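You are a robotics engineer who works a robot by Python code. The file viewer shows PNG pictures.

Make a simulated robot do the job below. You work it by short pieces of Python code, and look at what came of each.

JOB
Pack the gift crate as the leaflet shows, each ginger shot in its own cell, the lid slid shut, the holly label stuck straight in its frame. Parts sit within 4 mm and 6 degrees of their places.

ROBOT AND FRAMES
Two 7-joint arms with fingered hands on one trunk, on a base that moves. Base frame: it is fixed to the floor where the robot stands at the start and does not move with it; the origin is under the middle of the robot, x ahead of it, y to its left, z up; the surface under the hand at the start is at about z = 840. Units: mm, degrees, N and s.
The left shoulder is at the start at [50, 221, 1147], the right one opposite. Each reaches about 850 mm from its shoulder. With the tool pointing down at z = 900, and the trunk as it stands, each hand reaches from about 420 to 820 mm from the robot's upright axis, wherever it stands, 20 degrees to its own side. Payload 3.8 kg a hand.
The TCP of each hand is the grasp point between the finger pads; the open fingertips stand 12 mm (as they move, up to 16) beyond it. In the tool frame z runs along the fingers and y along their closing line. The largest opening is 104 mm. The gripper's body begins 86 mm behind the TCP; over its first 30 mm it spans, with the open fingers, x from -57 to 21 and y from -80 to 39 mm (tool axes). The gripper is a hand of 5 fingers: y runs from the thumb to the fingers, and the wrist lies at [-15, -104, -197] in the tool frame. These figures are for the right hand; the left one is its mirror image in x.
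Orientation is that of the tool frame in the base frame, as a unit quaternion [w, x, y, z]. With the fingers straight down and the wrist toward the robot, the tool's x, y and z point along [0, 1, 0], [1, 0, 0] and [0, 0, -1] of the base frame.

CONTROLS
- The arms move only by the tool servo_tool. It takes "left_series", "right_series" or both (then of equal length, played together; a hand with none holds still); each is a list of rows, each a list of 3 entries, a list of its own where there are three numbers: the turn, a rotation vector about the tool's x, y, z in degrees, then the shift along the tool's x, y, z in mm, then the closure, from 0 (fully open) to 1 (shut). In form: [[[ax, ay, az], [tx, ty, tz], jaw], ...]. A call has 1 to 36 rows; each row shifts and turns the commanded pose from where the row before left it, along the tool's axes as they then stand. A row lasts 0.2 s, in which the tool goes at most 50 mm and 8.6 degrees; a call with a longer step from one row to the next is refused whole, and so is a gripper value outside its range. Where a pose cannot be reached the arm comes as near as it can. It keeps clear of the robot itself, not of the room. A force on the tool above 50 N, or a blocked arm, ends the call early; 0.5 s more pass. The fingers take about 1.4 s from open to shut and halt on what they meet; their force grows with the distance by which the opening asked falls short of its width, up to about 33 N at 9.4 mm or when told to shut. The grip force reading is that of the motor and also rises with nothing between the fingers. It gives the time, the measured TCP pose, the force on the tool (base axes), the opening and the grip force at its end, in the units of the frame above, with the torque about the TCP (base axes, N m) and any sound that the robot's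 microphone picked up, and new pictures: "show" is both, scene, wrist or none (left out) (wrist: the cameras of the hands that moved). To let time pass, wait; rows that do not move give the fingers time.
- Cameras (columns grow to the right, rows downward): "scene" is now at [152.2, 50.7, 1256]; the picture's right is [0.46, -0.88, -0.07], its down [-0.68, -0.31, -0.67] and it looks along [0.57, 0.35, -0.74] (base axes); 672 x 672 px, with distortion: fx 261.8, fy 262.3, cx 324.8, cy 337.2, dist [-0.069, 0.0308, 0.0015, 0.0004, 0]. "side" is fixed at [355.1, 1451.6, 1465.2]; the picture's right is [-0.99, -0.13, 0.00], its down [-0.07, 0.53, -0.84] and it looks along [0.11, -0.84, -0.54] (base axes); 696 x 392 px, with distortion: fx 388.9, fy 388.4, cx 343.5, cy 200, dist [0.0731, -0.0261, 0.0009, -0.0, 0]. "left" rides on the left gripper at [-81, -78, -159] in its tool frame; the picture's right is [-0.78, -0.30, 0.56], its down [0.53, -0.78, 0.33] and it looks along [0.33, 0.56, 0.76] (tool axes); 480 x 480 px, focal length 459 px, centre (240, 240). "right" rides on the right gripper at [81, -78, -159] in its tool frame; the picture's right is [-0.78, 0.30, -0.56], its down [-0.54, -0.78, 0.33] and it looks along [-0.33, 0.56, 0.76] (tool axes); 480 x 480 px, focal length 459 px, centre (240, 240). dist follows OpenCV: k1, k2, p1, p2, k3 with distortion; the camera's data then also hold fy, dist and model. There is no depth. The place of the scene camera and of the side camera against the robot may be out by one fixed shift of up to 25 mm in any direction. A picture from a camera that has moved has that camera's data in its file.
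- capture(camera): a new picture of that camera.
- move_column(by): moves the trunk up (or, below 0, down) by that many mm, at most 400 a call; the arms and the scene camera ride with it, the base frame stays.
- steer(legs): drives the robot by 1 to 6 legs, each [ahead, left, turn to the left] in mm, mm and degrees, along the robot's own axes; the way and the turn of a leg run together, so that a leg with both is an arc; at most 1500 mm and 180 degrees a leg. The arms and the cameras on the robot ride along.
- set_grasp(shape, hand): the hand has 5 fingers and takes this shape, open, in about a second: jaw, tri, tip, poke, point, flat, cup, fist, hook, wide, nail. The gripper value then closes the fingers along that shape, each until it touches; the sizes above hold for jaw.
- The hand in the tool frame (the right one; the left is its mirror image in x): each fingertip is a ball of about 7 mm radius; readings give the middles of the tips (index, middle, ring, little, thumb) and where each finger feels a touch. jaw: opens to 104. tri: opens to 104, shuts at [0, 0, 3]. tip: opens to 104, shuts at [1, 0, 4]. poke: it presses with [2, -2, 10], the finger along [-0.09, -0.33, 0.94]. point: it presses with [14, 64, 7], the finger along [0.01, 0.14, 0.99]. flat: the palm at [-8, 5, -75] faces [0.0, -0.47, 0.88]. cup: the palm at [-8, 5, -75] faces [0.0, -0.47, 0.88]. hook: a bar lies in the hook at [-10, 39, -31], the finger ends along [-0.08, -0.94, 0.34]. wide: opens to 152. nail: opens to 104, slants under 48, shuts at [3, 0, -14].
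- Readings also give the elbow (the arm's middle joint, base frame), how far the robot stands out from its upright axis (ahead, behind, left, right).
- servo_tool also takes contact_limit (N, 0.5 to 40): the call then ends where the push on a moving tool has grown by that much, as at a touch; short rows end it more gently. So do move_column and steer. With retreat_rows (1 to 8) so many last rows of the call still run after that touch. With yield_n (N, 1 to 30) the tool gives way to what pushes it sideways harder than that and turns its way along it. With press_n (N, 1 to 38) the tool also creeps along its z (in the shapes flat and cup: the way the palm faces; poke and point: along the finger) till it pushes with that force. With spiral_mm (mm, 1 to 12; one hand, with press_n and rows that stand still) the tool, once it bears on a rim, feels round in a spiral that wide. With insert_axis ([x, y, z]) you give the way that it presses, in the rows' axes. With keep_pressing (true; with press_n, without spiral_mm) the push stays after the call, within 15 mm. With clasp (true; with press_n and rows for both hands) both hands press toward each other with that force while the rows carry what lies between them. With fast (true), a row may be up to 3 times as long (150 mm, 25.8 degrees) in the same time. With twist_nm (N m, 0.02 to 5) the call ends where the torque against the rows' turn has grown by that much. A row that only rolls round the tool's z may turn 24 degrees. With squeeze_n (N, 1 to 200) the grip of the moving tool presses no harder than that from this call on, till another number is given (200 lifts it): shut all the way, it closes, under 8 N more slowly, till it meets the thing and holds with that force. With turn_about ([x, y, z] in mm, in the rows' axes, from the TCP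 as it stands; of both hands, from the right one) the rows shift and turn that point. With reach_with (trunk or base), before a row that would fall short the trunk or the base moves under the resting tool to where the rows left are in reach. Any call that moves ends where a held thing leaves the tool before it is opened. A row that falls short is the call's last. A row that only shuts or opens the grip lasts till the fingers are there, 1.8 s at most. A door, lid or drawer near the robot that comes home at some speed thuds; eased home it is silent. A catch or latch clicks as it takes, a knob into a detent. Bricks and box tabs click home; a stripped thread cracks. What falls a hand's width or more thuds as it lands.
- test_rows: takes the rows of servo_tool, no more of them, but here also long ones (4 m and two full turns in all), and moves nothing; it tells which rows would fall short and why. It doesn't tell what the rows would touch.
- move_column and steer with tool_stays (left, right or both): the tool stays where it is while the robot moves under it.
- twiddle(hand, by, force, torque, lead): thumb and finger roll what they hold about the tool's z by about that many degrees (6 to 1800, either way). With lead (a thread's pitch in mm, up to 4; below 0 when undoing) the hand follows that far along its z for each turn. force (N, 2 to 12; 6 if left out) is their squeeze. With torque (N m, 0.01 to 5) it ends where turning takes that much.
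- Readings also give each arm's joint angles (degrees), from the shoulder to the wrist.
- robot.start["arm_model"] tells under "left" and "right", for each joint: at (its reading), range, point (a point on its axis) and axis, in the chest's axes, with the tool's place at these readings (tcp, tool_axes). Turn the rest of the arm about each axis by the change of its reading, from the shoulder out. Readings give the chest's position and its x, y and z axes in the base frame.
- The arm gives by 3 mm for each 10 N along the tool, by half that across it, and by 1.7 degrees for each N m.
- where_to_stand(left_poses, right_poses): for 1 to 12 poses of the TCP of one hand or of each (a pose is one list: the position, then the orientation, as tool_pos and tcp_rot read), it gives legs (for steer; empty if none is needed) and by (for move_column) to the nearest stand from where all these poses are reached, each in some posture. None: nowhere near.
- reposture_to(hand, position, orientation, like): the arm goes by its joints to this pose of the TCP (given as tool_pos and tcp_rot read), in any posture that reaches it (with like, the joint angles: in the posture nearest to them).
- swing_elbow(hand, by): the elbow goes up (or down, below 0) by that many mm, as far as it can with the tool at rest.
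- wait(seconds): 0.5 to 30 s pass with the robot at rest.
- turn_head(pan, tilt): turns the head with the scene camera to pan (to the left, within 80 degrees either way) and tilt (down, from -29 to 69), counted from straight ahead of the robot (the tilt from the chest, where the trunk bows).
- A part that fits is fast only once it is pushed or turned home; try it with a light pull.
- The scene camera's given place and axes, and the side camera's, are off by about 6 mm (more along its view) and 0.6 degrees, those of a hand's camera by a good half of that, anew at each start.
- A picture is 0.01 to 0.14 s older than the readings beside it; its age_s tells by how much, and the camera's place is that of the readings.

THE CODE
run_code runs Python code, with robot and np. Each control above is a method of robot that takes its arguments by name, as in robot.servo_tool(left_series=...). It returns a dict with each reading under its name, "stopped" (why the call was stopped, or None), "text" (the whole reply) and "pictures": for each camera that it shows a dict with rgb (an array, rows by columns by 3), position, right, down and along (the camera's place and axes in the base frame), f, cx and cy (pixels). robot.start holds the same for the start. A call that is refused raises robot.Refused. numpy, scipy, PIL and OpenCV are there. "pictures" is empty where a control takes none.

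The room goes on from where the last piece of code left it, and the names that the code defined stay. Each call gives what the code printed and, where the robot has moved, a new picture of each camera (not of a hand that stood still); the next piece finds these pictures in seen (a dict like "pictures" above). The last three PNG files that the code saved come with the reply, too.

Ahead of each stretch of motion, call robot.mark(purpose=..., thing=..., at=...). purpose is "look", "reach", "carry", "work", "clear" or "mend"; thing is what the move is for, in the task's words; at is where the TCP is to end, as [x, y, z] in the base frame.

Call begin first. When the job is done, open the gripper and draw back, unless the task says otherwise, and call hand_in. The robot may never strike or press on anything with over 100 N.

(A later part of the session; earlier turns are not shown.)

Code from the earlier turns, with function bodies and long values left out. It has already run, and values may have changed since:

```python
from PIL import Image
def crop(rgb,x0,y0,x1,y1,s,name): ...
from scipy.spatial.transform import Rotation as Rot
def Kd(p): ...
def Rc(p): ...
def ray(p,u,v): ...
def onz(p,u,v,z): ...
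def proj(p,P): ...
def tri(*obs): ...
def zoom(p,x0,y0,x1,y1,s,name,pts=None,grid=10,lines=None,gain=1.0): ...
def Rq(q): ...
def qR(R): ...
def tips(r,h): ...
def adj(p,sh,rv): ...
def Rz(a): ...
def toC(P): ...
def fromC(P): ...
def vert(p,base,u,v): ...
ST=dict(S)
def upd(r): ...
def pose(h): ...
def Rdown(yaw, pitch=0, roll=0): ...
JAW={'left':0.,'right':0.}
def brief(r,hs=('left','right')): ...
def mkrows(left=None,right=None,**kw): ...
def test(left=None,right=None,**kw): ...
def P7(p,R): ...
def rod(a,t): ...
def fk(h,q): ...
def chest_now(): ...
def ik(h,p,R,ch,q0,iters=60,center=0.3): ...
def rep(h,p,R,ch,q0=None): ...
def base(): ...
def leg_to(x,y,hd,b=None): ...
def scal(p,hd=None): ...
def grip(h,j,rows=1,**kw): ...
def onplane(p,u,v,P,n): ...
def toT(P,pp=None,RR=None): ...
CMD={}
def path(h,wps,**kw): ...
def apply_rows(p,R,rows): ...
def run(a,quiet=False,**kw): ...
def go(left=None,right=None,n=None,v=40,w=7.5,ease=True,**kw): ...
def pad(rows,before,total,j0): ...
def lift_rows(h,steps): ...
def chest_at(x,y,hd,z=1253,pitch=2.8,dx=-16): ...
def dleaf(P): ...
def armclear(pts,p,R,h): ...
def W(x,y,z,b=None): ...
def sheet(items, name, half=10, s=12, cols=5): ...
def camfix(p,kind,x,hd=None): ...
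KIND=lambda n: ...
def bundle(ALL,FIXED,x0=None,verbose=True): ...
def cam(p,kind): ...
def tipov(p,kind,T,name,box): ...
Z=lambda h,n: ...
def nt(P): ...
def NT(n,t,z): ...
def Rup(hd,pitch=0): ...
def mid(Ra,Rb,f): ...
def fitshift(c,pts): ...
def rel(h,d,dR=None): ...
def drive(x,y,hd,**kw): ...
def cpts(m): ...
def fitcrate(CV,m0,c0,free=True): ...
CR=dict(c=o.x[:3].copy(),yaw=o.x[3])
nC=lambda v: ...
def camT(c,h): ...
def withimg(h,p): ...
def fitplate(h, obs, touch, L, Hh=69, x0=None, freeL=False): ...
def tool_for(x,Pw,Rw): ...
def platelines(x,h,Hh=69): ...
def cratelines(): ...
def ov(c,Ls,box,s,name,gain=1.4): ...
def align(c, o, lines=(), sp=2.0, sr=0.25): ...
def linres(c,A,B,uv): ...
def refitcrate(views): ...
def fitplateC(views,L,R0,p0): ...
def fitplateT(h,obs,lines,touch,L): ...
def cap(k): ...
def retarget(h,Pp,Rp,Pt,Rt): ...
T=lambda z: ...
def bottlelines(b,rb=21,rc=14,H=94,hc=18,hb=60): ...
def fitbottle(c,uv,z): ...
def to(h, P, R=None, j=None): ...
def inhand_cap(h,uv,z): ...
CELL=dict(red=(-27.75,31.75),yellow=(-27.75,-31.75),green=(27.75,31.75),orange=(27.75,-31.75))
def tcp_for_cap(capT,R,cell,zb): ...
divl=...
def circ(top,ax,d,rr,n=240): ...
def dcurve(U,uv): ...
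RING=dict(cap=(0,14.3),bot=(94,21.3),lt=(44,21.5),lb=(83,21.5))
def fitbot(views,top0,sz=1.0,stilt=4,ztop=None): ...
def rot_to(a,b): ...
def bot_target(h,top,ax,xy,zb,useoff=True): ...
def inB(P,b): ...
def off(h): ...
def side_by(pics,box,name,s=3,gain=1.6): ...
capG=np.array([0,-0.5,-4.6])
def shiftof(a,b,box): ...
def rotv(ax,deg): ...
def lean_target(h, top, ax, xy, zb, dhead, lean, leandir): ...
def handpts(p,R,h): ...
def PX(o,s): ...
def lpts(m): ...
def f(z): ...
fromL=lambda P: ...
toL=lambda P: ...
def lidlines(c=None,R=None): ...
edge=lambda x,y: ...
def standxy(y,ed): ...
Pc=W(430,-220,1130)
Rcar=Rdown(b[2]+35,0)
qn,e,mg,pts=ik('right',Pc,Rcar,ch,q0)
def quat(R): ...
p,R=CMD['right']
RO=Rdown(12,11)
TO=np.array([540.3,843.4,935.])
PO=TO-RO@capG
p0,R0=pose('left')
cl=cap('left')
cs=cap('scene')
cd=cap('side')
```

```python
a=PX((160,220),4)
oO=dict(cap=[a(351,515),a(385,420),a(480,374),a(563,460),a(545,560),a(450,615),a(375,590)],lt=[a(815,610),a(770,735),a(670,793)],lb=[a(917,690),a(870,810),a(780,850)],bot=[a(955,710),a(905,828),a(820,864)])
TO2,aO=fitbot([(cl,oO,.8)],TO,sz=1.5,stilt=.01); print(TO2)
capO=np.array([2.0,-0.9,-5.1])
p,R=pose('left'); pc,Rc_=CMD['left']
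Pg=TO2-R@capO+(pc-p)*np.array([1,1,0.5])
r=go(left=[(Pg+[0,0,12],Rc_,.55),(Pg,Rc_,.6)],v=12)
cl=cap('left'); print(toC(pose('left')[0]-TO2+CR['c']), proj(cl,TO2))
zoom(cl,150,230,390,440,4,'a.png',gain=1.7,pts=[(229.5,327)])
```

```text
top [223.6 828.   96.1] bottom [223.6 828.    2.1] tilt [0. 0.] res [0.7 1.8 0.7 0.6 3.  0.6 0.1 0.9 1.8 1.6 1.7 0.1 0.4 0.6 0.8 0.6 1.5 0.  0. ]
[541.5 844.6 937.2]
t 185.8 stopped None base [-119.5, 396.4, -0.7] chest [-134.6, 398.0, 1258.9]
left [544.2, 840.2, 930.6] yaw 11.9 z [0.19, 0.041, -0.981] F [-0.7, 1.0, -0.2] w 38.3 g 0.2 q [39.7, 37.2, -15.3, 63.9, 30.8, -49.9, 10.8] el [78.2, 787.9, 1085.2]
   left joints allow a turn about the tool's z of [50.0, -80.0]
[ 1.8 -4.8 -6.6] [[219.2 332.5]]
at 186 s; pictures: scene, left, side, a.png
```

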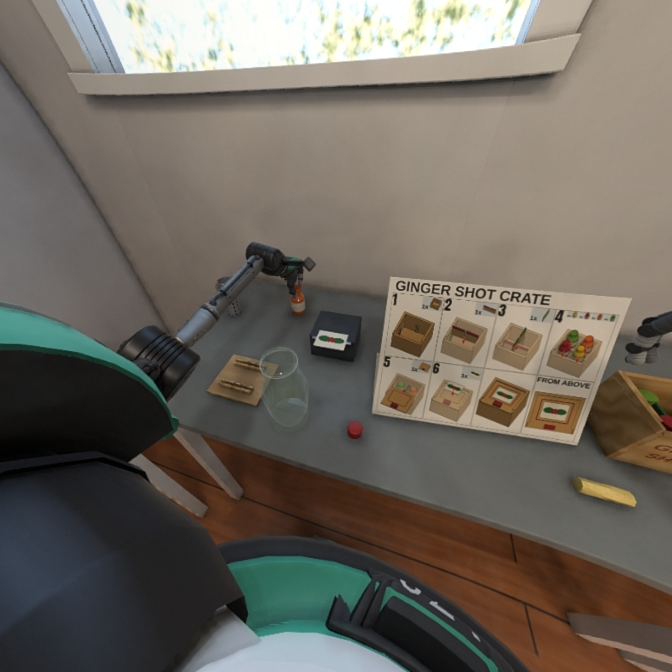

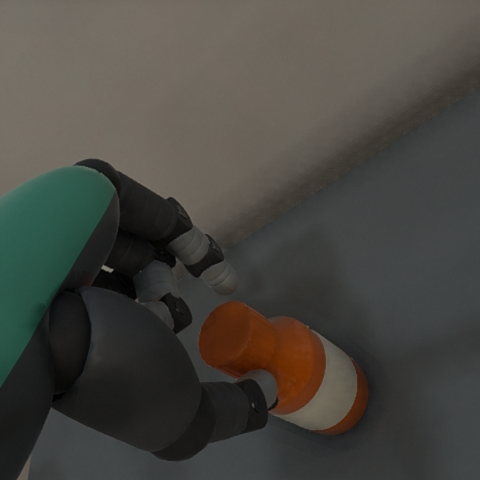

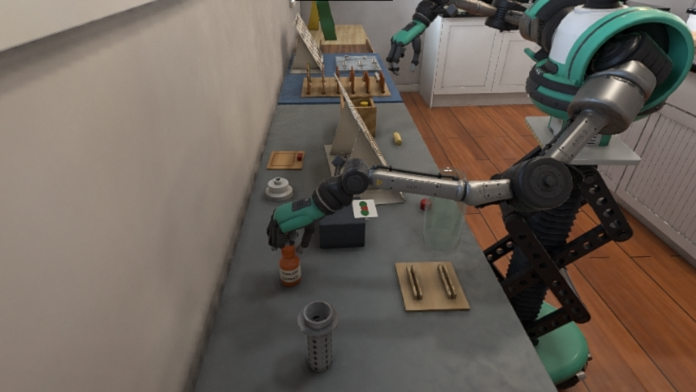

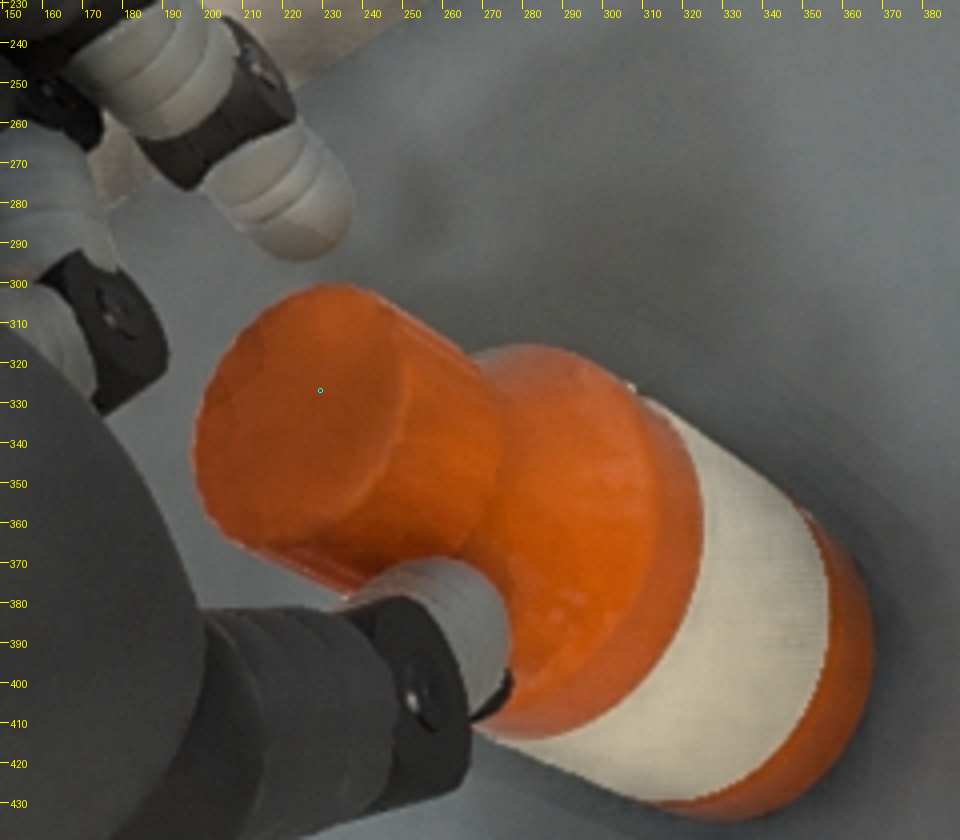

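```python
a=PX((150,230),4)
oO=dict(cap=[a(193,450),a(235,345),a(330,284),a(406,360),a(392,460),a(320,532),a(215,525)],lt=[a(704,520),a(660,655),a(540,740)],lb=[a(828,610),a(790,735),a(700,798)],bot=[a(875,650),a(830,770),a(740,821)])
TO3,aO=fitbot([(cl,oO,.8)],TO+[0,0,.5],sz=1.,stilt=.01); p,R=pose('left'); print(TO3,R.T@(TO3-p))
d=(TO3-p)-R@capO; print(d)
d[2]=0
r=go(left=[rel('left',d*0.9)+(.63,)],v=2.5,ease=False)
cl=cap('left'); zoom(cl,150,230,390,440,4,'a.png',gain=1.7,pts=[(229.5,327)])
```

```text
top [223.9 827.3  94.1] bottom [223.9 827.3   0.1] tilt [0. 0.] res [ 0.4  0.3  1.2  0.4  1.9  0.   0.5  1.3  0.1  1.3  1.5  1.6  0.5  0.1  0.2  0.2 -0.3  0.   0. ]
[541.9 843.9 935.2] [ 4.1 -0.5 -4.8]
[-0.   2.2 -0.2]
t 186.3 stopped None base [-119.5, 396.4, -0.7] chest [-134.7, 398.0, 1258.9]
left [544.7, 843.1, 930.7] yaw 12.1 z [0.188, 0.043, -0.981] F [0.4, 0.3, -0.5] w 37.4 g 0.0 q [39.9, 37.3, -15.2, 63.6, 31.1, -49.8, 10.4] el [75.3, 786.5, 1082.9]
   left joints allow a turn about the tool's z of [50.0, -80.0]
at 186 s; pictures: scene, side, a.png
```

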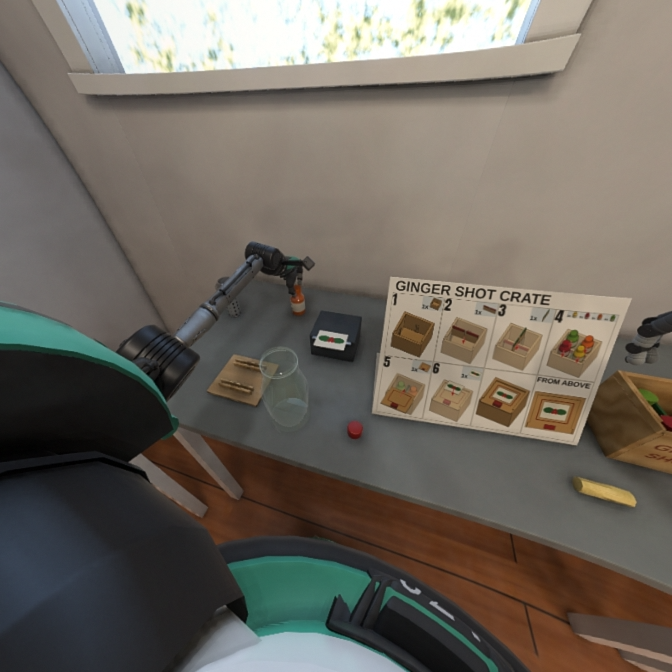

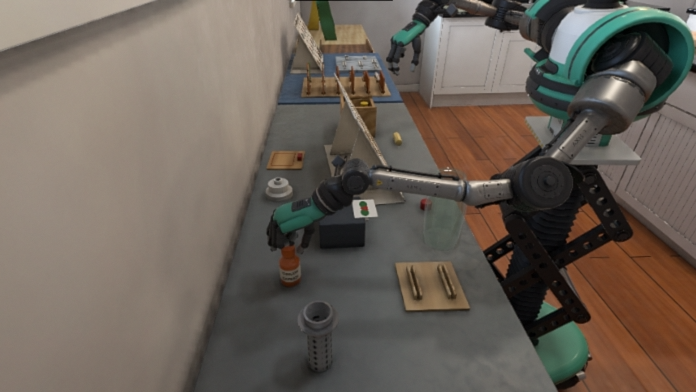

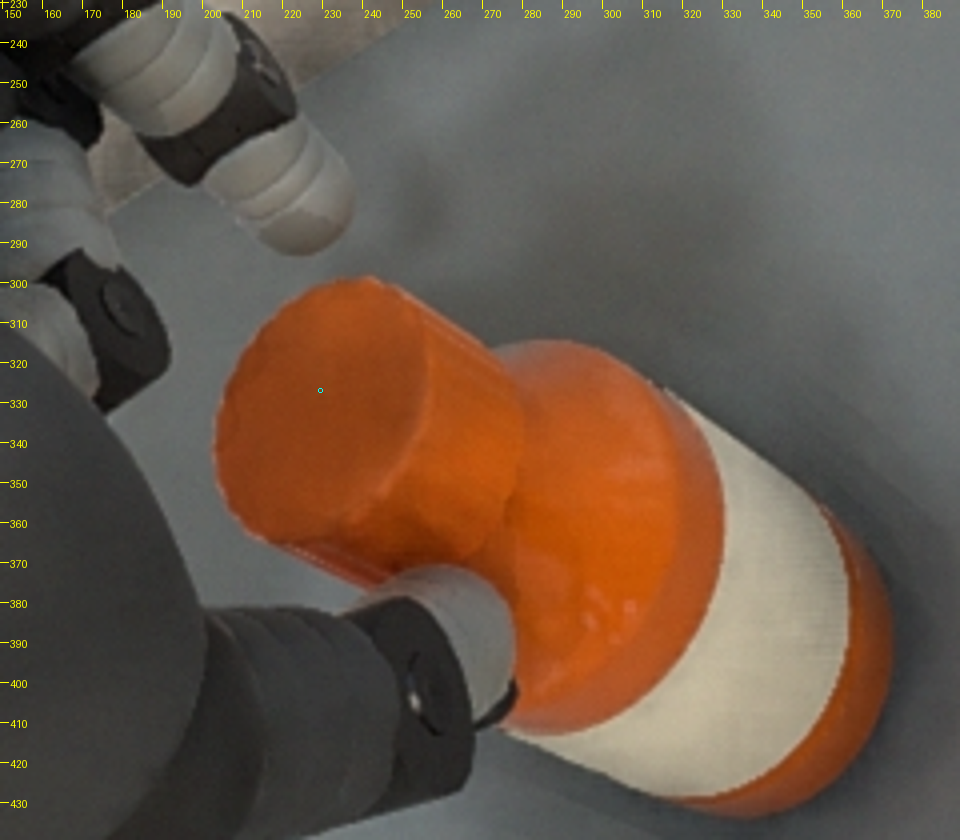

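```python
grip('left',1.0,squeeze_n=11)
robot.mark(purpose='carry',thing='orange ginger shot',at=fromC([*CELL['orange'],99]).tolist())
rows,_=lift_rows('left',[4,8,12,16]); r=run({'left_series':rows})
cl=cap('left'); zoom(cl,150,230,390,440,4,'a.png',gain=1.7,pts=[(229.5,327)])
```

```text
t 188.6 stopped None base [-119.5, 396.4, -0.7] chest [-134.5, 398.1, 1258.9]
left [544.6, 841.9, 932.1] yaw 12.1 z [0.188, 0.043, -0.981] F [0.2, 0.1, 0.1] w 23.3 g 11.1 q [40.0, 37.3, -15.2, 63.6, 31.1, -49.9, 10.4] el [76.5, 785.4, 1086.6]
   left_mean force [-0.03, 0.01, 0.1]
   left_touch [[0.8, 12.7, 2.8], None, None, None, [0.5, -16.3, 4.1]]
   right_mean force [-0.05, -0.08, 0.14]
   left joints allow a turn about the tool's z of [50.0, -80.0]
[[0.0, 17.2, 4.1], [8.0, -2.9, -57.5], [25.5, -5.7, -64.5], [36.3, -7.2, -69.8], [-0.5, -21.7, 2.5]]
t 189.9 stopped None base [-119.5, 396.4, -0.7] chest [-134.5, 398.1, 1258.9]
left [543.7, 842.6, 972.3] yaw 12.1 z [0.189, 0.041, -0.981] F [0.1, -0.5, -2.5] w 23.3 g 10.8 q [41.5, 39.0, -14.4, 68.1, 31.7, -55.6, 11.3] el [78.8, 792.4, 1094.4]
   left_touch [[-0.4, 13.2, 3.4], None, None, None, [0.2, -16.2, 3.7]]
   left joints allow a turn about the tool's z of [50.0, -90.0]
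at 190 s; pictures: scene, left, side, a.png
```

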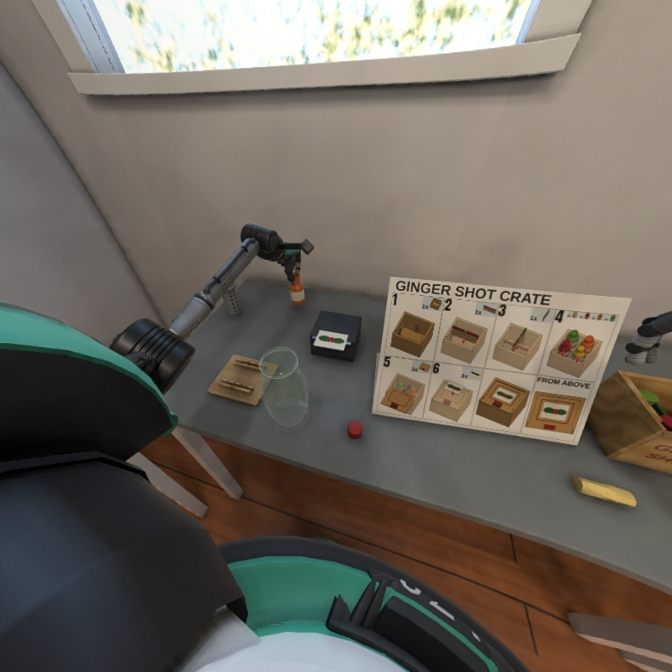

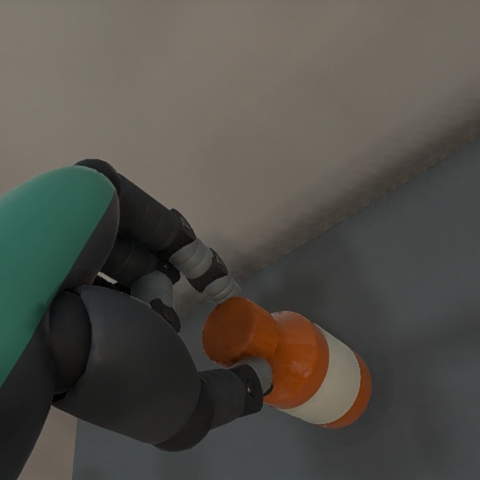

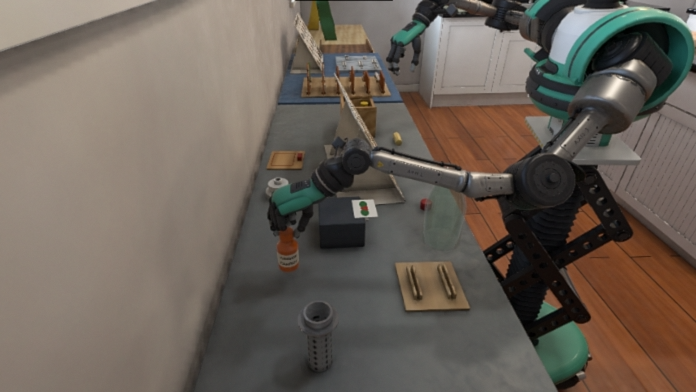

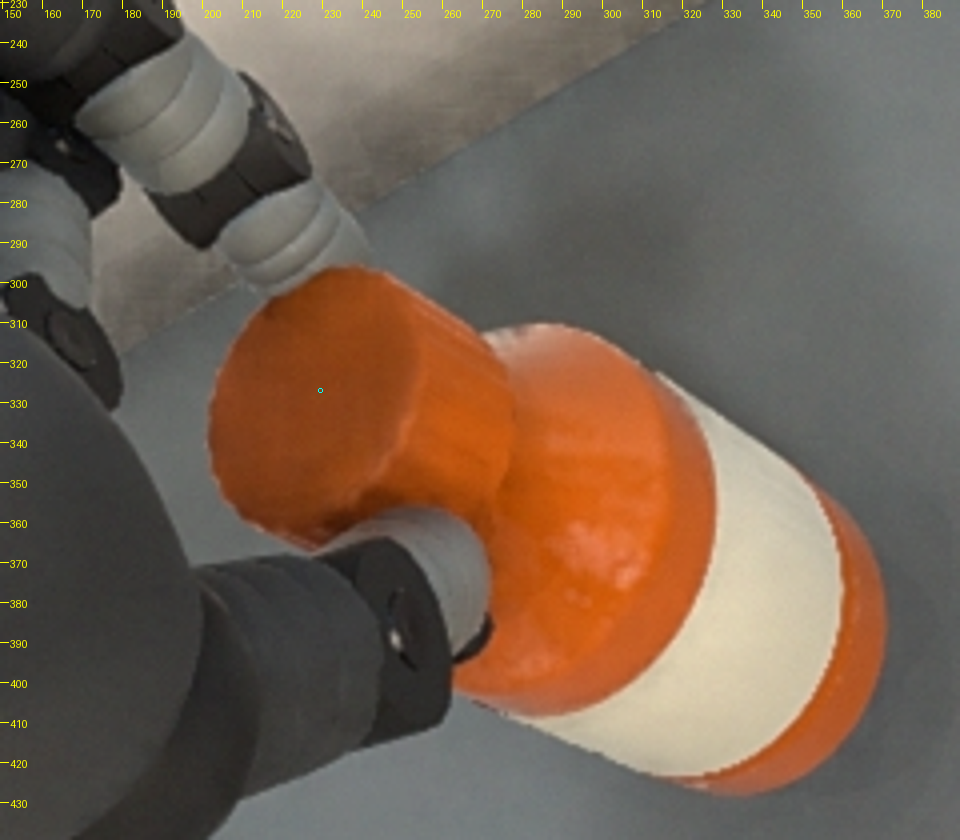

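```python
for x,y,hd in ((-60,-60,10),(-60,-120,10),(-60,-120,25),(-60,-200,15),(-45,-60,25),(-45,-60,35)):
    ch=chest_at(x,y,hd,z=1258); print((x,y,hd),round(edge(x,y)))
    q=np.array([18,55,6,120,59,-88,0.])
    for P,R in ((fromC([27.75,-31.75,225]),Rdown(-30,11)),(fromC([27.75,-31.75,99]),Rdown(-30,15)),(fromC([-28,30,100]),Rdown(-43,-8))):
        q,e,mg,pts=ik('left',P,R,ch,q,center=.1); print('   err %.0f mg %.0f'%(e,mg),q,pts[3],armclear(pts,P,R,'left'))
```

```text
(-60, -60, 10) 293
   err 0 mg 37 [ 61.6  13.9 -52.6  88.3  42.4 -67.7  16.5] [ 169.5  252.9 1122. ] (220, 163, 285)
   err 0 mg 40 [ 50.2  16.8 -58.8  84.6  34.  -48.3  17.2] [ 132.7  259.2 1073.4] (156, 119, 228)
   err 0 mg 46 [ 62.   22.9 -66.6  86.2  59.7 -68.4   2.7] [ 152.   291.7 1123.4] (161, 108, 231)
(-60, -120, 10) 304
   err 0 mg 43 [ 58.3  20.3 -46.9  91.4  46.6 -68.3  10. ] [ 150.4  223.9 1113.5] (220, 163, 285)
   err 0 mg 46 [ 46.2  22.7 -51.9  87.5  40.1 -48.4   7.9] [ 110.5  227.  1066.5] (156, 119, 228)
   err 0 mg 46 [ 58.7  29.6 -61.2  88.3  62.4 -69.3  -4.3] [ 129.2  261.5 1118.9] (161, 108, 231)
(-60, -120, 25) 304
   err 0 mg 26 [ 68.4   3.3 -58.6  73.9  54.  -60.9   3.3] [ 119.3  198.  1149.5] (220, 163, 285)
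   err 0 mg 29 [ 58.2   5.9 -66.2  69.9  50.9 -41.9   0.4] [  91.8  197.9 1099.7] (156, 119, 228)
   err 0 mg 32 [ 68.6   9.5 -72.4  70.1  69.4 -65.2 -13.2] [ 104.7  222.9 1144.4] (161, 108, 231)
(-60, -200, 15) 317
   err 0 mg 45 [ 58.6  21.7 -43.6  86.5  54.4 -67.   -2. ] [ 117.   168.4 1117.4] (220, 163, 285)
   err 0 mg 46 [ 46.6  23.4 -47.6  82.4  52.1 -47.8  -8.2] [  79.7  165.4 1070.3] (156, 119, 228)
   err 0 mg 45 [ 58.7  29.8 -57.5  81.7  67.5 -70.2 -17.7] [  95.1  198.  1120.7] (161, 108, 231)
(-45, -60, 25) 279
   err 0 mg 22 [ 69.9  -0.7 -64.1  76.2  50.1 -60.6  13. ] [ 143.9  238.7 1154.9] (220, 163, 285)
   err 0 mg 25 [ 59.5   2.1 -72.4  72.4  43.  -42.   13.3] [ 116.6  240.  1102.8] (156, 119, 228)
   err 0 mg 29 [ 69.7   5.6 -77.1  73.6  66.8 -63.9  -3.7] [ 130.   265.4 1147. ] (161, 108, 231)
(-45, -60, 35) 279
   err 0 mg 11 [ 76.4 -12.2 -71.9  64.2  59.9 -53.9   7.7] [ 120.6  216.6 1186.2] (220, 163, 285)
   err 0 mg 13 [ 64.7 -10.4 -80.2  60.1  54.2 -36.5   5.9] [ 100.1  211.9 1128.1] (156, 119, 228)
   err 0 mg 15 [ 72.9  -8.3 -81.8  60.9  73.1 -61.3 -11.7] [ 109.   230.8 1163.5] (161, 108, 231)
at 190 s; pictures: none, as the robot has not moved
```

```python
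p,R=CMD['left']; b=base()
Rcl=Rdown(b[2]-28,11); Pcl=W(415,215,1135)
r=go(left=[(np.array([505,825,1070.]),mid(R,Rcl,.25),JAW['left']),(np.array([400,725,1125.]),mid(R,Rcl,.65),JAW['left']),(Pcl,Rcl,JAW['left'])],v=32,w=4.5)
clLab2=cap('left'); csLab2=cap('scene')
print(ST['left_touch'])
if r['stopped'] is None and ST['left_width']>20:
    r=drive(-62,-62,12)
cl=cap('left'); zoom(cl,150,230,390,440,4,'a.png',gain=1.7,pts=[(229.5,327)]); Image.fromarray(clLab2['rgb']).resize((960,960),Image.BICUBIC).save('b.png')
```

```text
t 193.2 stopped None base [-119.5, 396.4, -0.7] chest [-134.6, 398.1, 1258.9]
left [297.8, 605.0, 1131.3] yaw -28.5 z [0.169, -0.089, -0.982] F [-0.4, -0.1, -2.4] w 24.0 g 10.6 q [18.5, 52.9, 4.2, 137.0, 64.1, -84.3, 14.2] el [-9.0, 852.2, 1096.2]
   left_touch [[-0.9, 12.6, 3.0], None, None, None, [0.0, -15.7, 3.6]]
   left joints allow a turn about the tool's z of [200.0, -130.0]
[[-0.9, 12.6, 3.0], None, None, None, [0.0, -15.7, 3.6]]
t 196.6 stopped None base [-58.2, -63.3, 12.6] chest [-73.2, -67.3, 1259.0]
left [297.1, 234.3, 1131.4] yaw -15.0 z [0.186, -0.046, -0.982] F [-0.2, 0.3, -1.2] w 24.7 g 10.6 q [18.6, 52.9, 4.3, 136.9, 64.2, -84.3, 14.1] el [-60.7, 401.9, 1098.3]
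right [417.2, -184.1, 1130.6] yaw 47.7 z [-0.003, -0.001, -1.0] F [-0.7, 0.0, -0.2] w 46.0 g 0.0 q [80.0, 77.1, -63.8, 122.6, 88.5, -66.9, 11.0] el [162.3, -528.2, 1249.3]
   left_touch [[-0.9, 12.9, 2.7], None, None, None, [-0.8, -16.0, 4.4]]
at 197 s; pictures: scene, right, left, side, a.png, b.png
```

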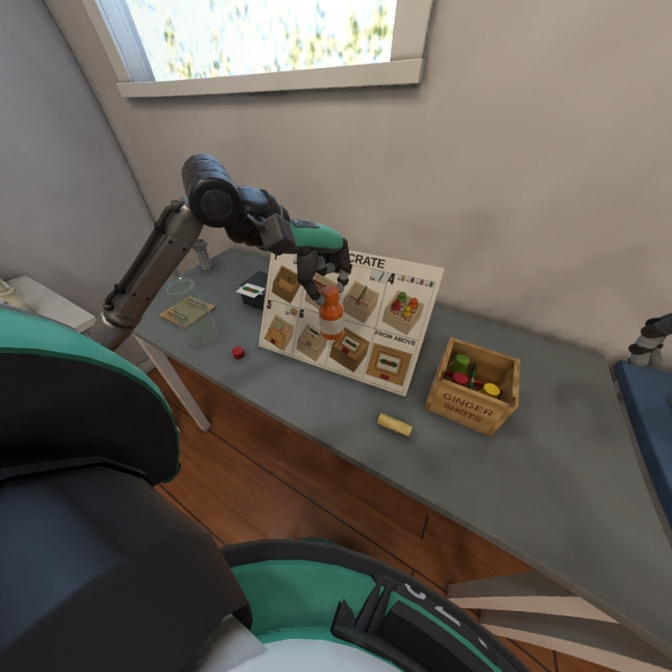

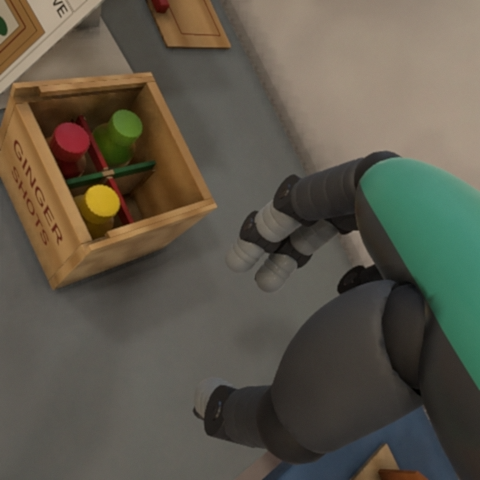

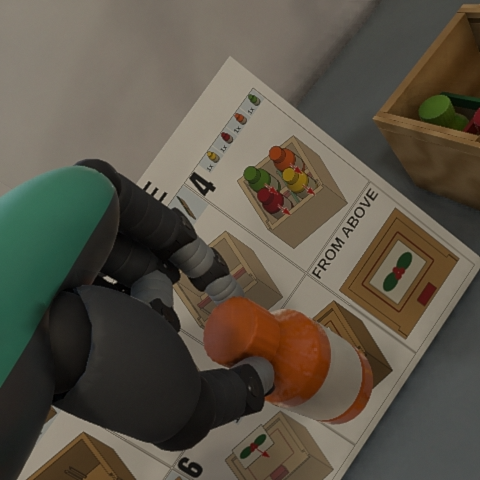

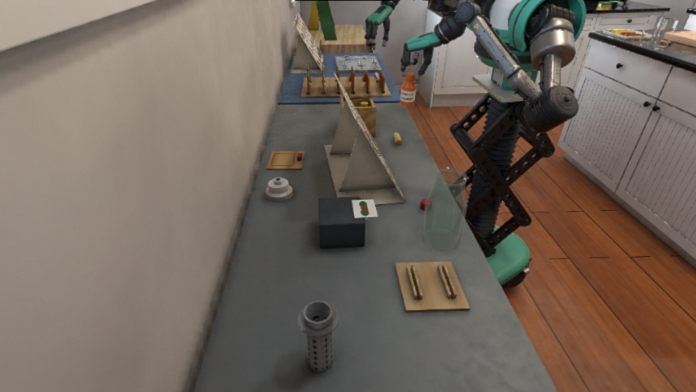

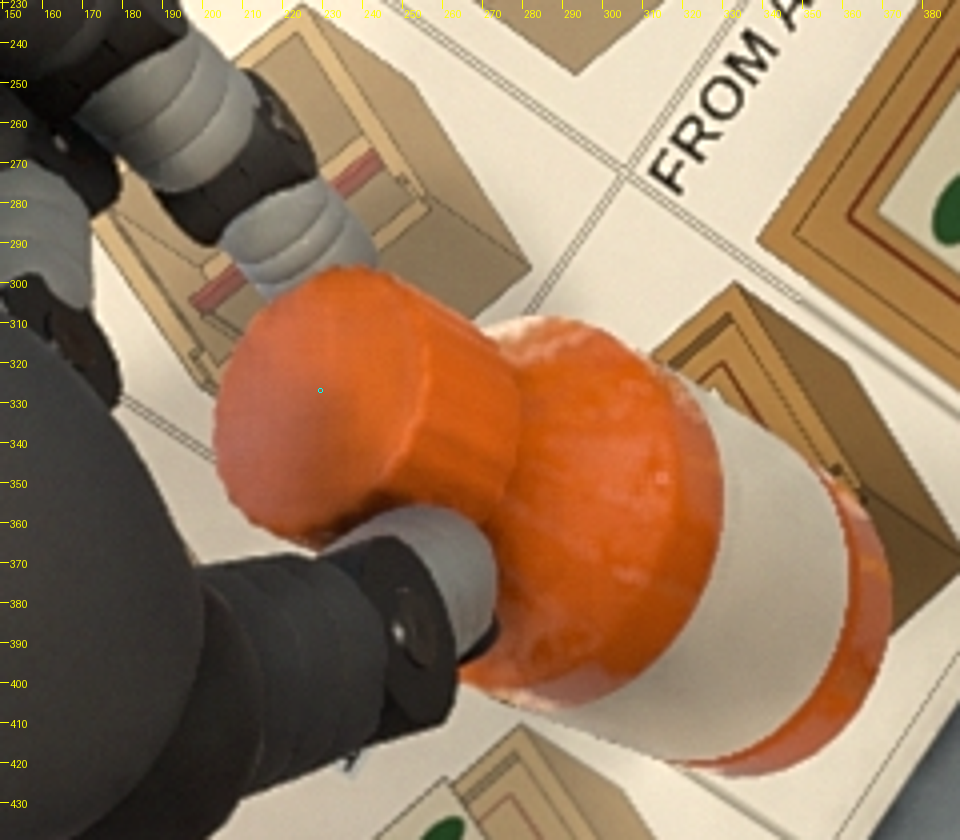

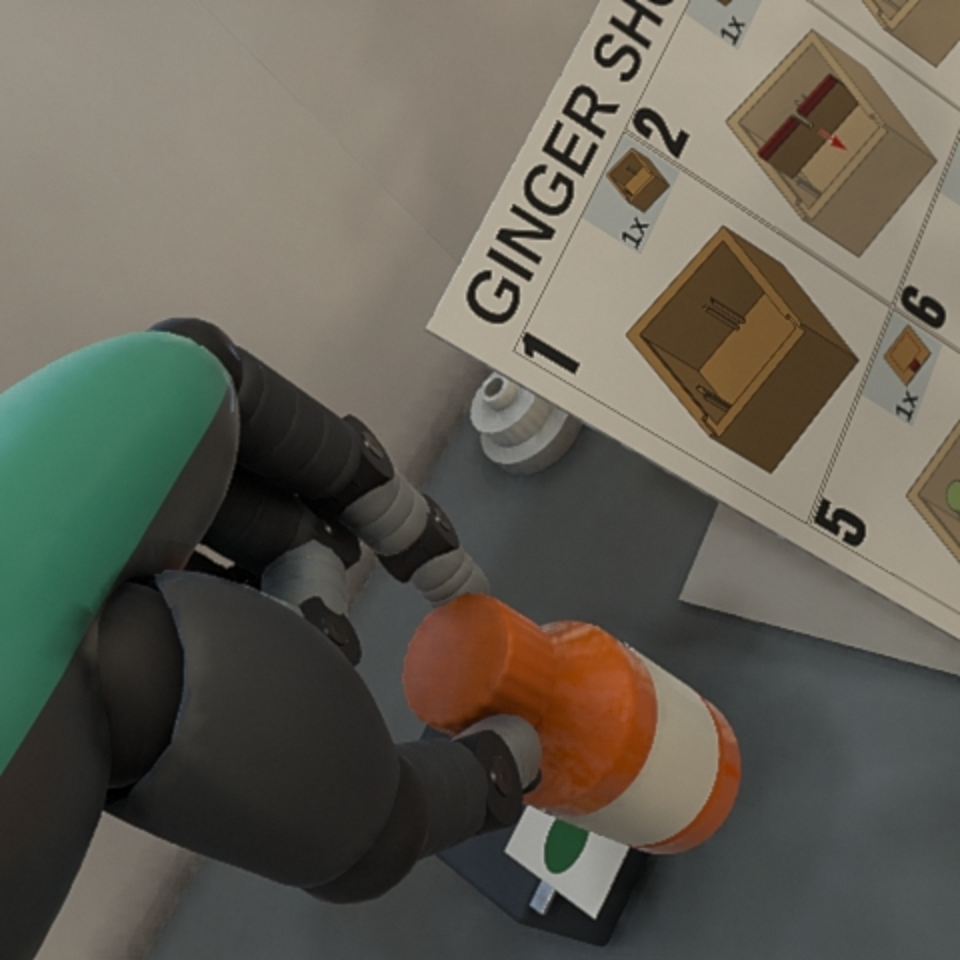

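```python
p0,R0=pose('left'); RO=Rdown(-30,11); capO=np.array([1.0,-1.5,-5.1])
PO=tcp_for_cap(capO,RO,'orange',135)
robot.mark(purpose='carry',thing='orange ginger shot',at=tcp_for_cap(capO,RO,'orange',9.5).tolist())
r=go(left=[(np.array([410,60,1112.]),mid(R0,RO,.65),JAW['left']),(PO,RO,JAW['left'])],v=32,w=4)
cl=cap('left'); cs=cap('scene'); cr=cap('right')
p,R=pose('left'); tO=p+R@capO; aO=np.array([0,0,-1.])
BL=[circ(tO,aO,*RING[k],40) for k in RING]
ov(cl,cratelines()+BL,(150,230,480,480),3.5,'a.png',gain=1.6)
zoom(cr,0,0,230,295,4,'b.png',gain=1.4)
zoom(cs,420,290,540,440,7,'c.png',gain=1.3)
```

```text
t 199.5 stopped None base [-58.2, -63.2, 12.6] chest [-73.4, -68.3, 1258.5]
left [513.7, -38.9, 1064.8] yaw -30.1 z [0.164, -0.094, -0.982] F [0.0, -0.4, -1.7] w 24.0 g 11.0 q [59.5, 9.0, -50.1, 85.9, 40.5, -68.7, 12.3] el [161.3, 237.5, 1114.4]
   left_touch [[-1.3, 12.7, 2.9], None, None, None, [-1.1, -15.0, 3.7]]
   left joints allow a turn about the tool's z of [80.0, -110.0]
at 200 s; pictures: scene, left, side, a.png, b.png, c.png
```

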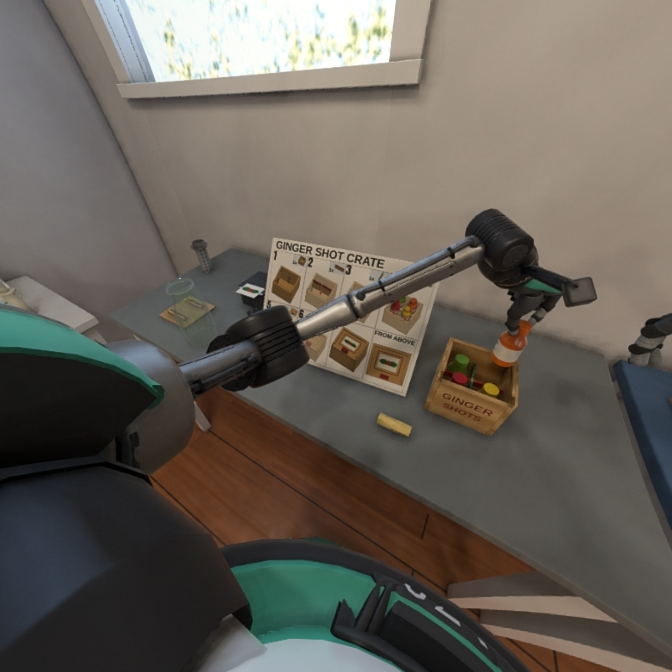

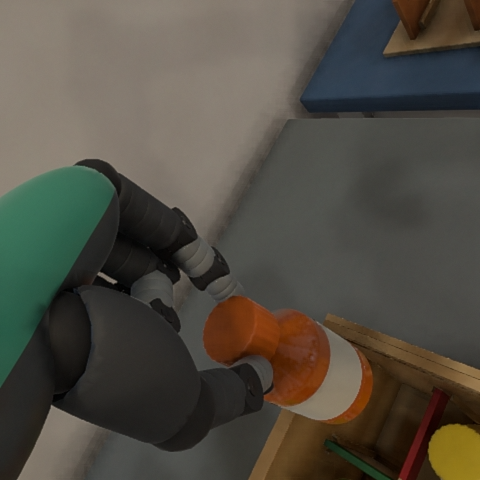

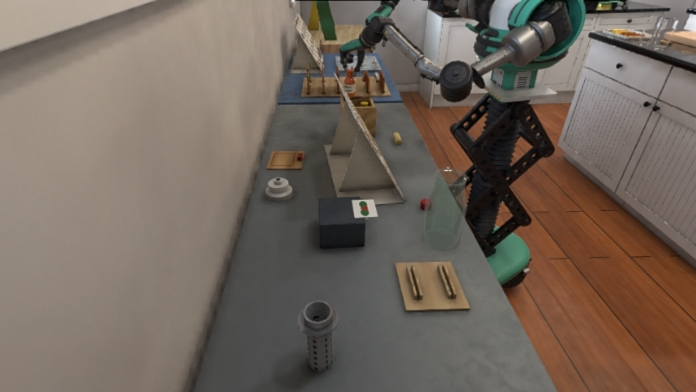

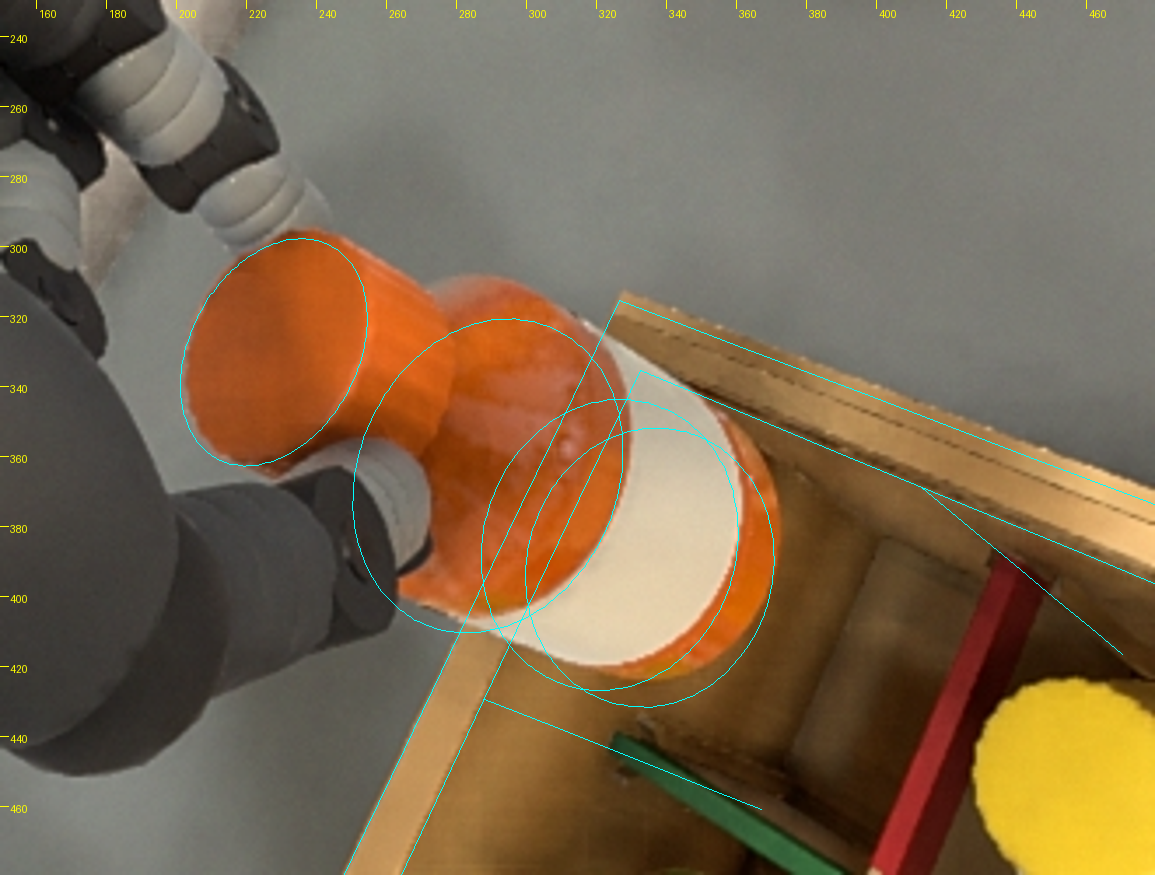

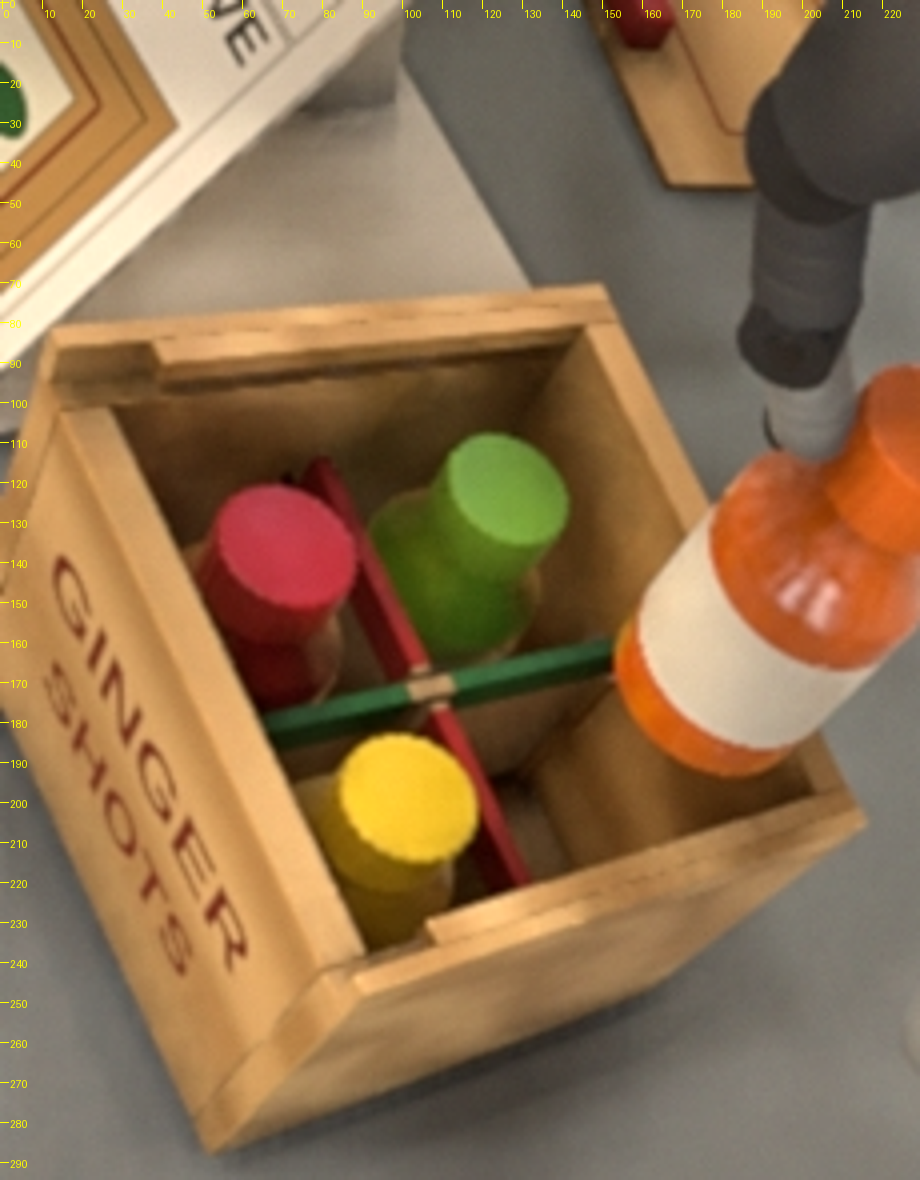

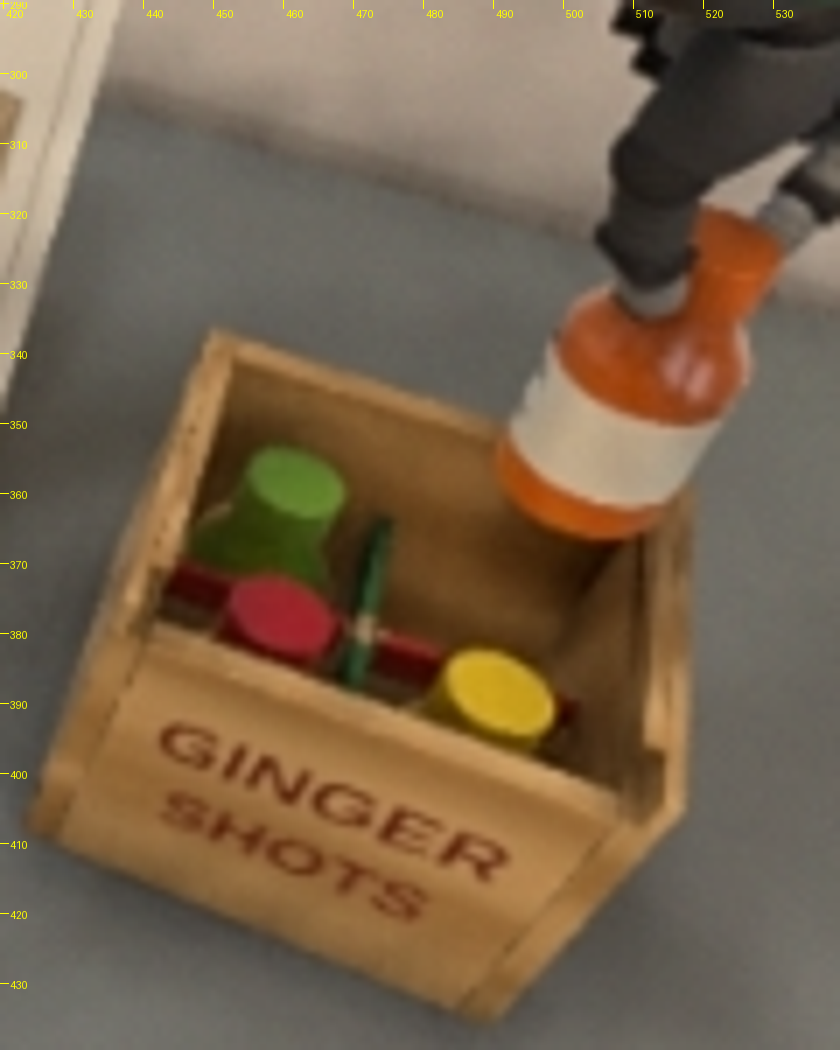

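```python
a=PX((150,230),3.5); b=PX((0,0),4); c=PX((420,290),7)
lL=[('BRt','FRt',a(900,393)),('BRt','FRt',a(1150,490)),('iBRt','lipR',a(1150,574)),('BLt','BRt',a(455,636)),('BLt','BRt',a(343,870)),('iBLt','iBRt',a(503,645)),('iBLt','iBRt',a(400,870))]
pR=dict(FLt=b(48,327),BLt=b(603,285),BRt=b(869,821),FRt=b(360,996),FRb=b(212,1156),lipL=b(162,366),lipR=b(425,921),iBLt=b(585,325),iBRt=b(812,792),iFRl=b(365,953),iFLl=b(107,407))
ptsS=dict(BLt=c(212,327),FRt=c(684,812),FRb=c(490,1028),FLb=c(24,830))
c1,c2,c3=refitcrate([(cl,dict(BRt=a(623,290)),lL,.5,.2),(cr,pR,[],3,.3),(cs,ptsS,[],3,.3)])
oL=dict(cap=[a(181,380),a(215,285),a(295,229),a(368,310),a(350,385),a(205,445)],lt=[a(632,440),a(597,545),a(500,615)],lb=[a(743,500),a(705,610),a(610,666)],bot=[a(779,520),a(740,625),a(640,680)])
oR=dict(lt=[b(710,535),b(740,610),b(800,660),b(860,669)],lb=[b(640,630),b(665,695),b(730,742),b(790,745)],bot=[b(616,660),b(645,730),b(700,770),b(750,774)],cap=[b(868,410),b(900,366),b(890,465)])
oS=dict(lt=[c(556,355),c(600,398),c(660,423),c(712,421)],lb=[c(512,432),c(550,478),c(610,505),c(660,503)],bot=[c(497,475),c(535,518),c(590,538),c(640,533)])
p,R=pose('left'); top0=p+R@capO; print('nominal',toC(top0))
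tO,aO=fitbot([(c1,oL,.8),(c2,oR,.8),(c3,oS,.5)],top0)
print('in tool',R.T@(tO-p),R.T@aO*100)
for nm,uv1,uv2 in (('red',b(286,546),c(282,616)),('green',b(508,490),c(297,482)),('yellow',b(409,797),c(499,695))):
    X,e=tri((c2,*uv1),(c3,*uv2)); print(nm,toC(X),e,toC(onz(c2,*uv1,943.3)))
cRfix=c2; csO1=cs
```

```text
crate [478.3 -12.2  10.6] cams [[-0.07, -0.02, -0.06, -0.08, 0.04, -0.02], [2.87, -0.09, -0.62, -0.16, -0.15, 0.21], [0.33, 0.91, -0.68, -0.05, -0.09, -0.04]] res [-0.1  0.1 -1.  -0.2  1.8 -0.   0.5 -1.4  0.2 -0.1 -0.  -0.1 -0.4  0.2 -0.1  0.3 -0.2 -0.7 -0.5 -0.7  0.6  0.6 -0.5 -0.8  0.1  0.2 -0.7 -0.2 -0.9 -0.6 -0.2
  0.8  0.8  0.   1.   0.8  1.2  1.  -0.  -0.2 -0.5 -0.5  0.7  0.   0.5 -0.2 -0.5  0.2  0.1 -0.   0.   0.1  0.3 -0.2 -0.2 -0.3 -0.1]
nominal [ 28.7 -30.4 228.4]
top [ 28.9 -31.2 228. ] bottom [ 29.9 -34.6 134. ] tilt [ 0.9 -1.9] res [ 1.   0.6  0.4  0.2  0.2  1.5  2.2  2.   1.9  0.6  0.2  1.4  0.6  1.6  1.5  0.6  0.9  0.6  1.6  1.   0.9  0.3  1.3  0.6  0.7  0.3  0.9  1.4  2.   0.7  0.7
  0.4  0.5  0.8  0.1  2.   1.1  0.2  0.2  0.   0.2  0.2 -0.5  0.2 -0.5]
in tool [ 0.6 -0.9 -4.5] [ -2.2 -15.8  98.7]
red [-29.4  28.1 101.5] [0.3, 0.3] [-29.4  28.  102.2]
green [ 27.1  33.1 101.8] [0.2, 0.2] [ 26.6  32.7 102.2]
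yellow [-28.5 -31.5 101.1] [0.5, 0.5] [-28.6 -31.5 102.2]
at 200 s; pictures: none, as the robot has not moved
```

```python
p,R=pose('left'); topT=R.T@(tO-p); axT=R.T@aO
Pa,Ra=lean_target('left',tO,aO,CELL['orange'],123,0,1.5,125)
Pb,Rb=lean_target('left',tO,aO,CELL['orange'],32,0,2.,132)
Pc_,Rc2=lean_target('left',tO,aO,CELL['orange'],14,0,4,134)
r=go(left=[(Pa,Ra,JAW['left']),(Pb,Rb,JAW['left']),(Pc_,Rc2,JAW['left'])],v=9,w=2,contact_limit=3)
cl=cap('left'); cs=cap('scene'); cr=cap('right')
p,R=pose('left'); tO2=p+R@topT; aO2=R@axT; print(toC(tO2),toC(tO2+94*aO2))
BL=[circ(tO2,aO2,*RING[k],40) for k in ('cap','lt')]
ov(cl,cratelines()+divl()+BL,(100,180,480,480),3,'a.png',gain=1.8)
ov(cRfix|{'rgb':cr['rgb']},cratelines()+divl()+BL,(0,60,230,295),5,'b.png',gain=1.5)
print('crate',shiftof(csO1,cs,(422,390,510,440)),'cork',shiftof(csO1,cs,(370,408,418,442)))
```

```text
t 204.8 stopped None base [-58.2, -63.1, 12.6] chest [-73.2, -68.4, 1258.6]
left [507.2, -36.1, 945.4] yaw -30.2 z [0.205, -0.104, -0.973] F [0.5, 0.2, -1.4] w 24.0 g 10.8 q [48.2, 12.1, -55.1, 83.7, 33.5, -52.9, 11.6] el [126.2, 240.0, 1065.6]
   left_touch [[-0.2, 12.6, 3.3], None, None, None, [-1.7, -14.2, 4.8]]
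   left joints allow a turn about the tool's z of [80.0, -80.0]
[ 22.9 -27.1 108.5] [ 27.5 -32.3  14.7]
crate ([-0.05, 0.1], 0.955) cork ([-0.01, 0.04], 0.994)
at 205 s; pictures: scene, left, side, a.png, b.png
```

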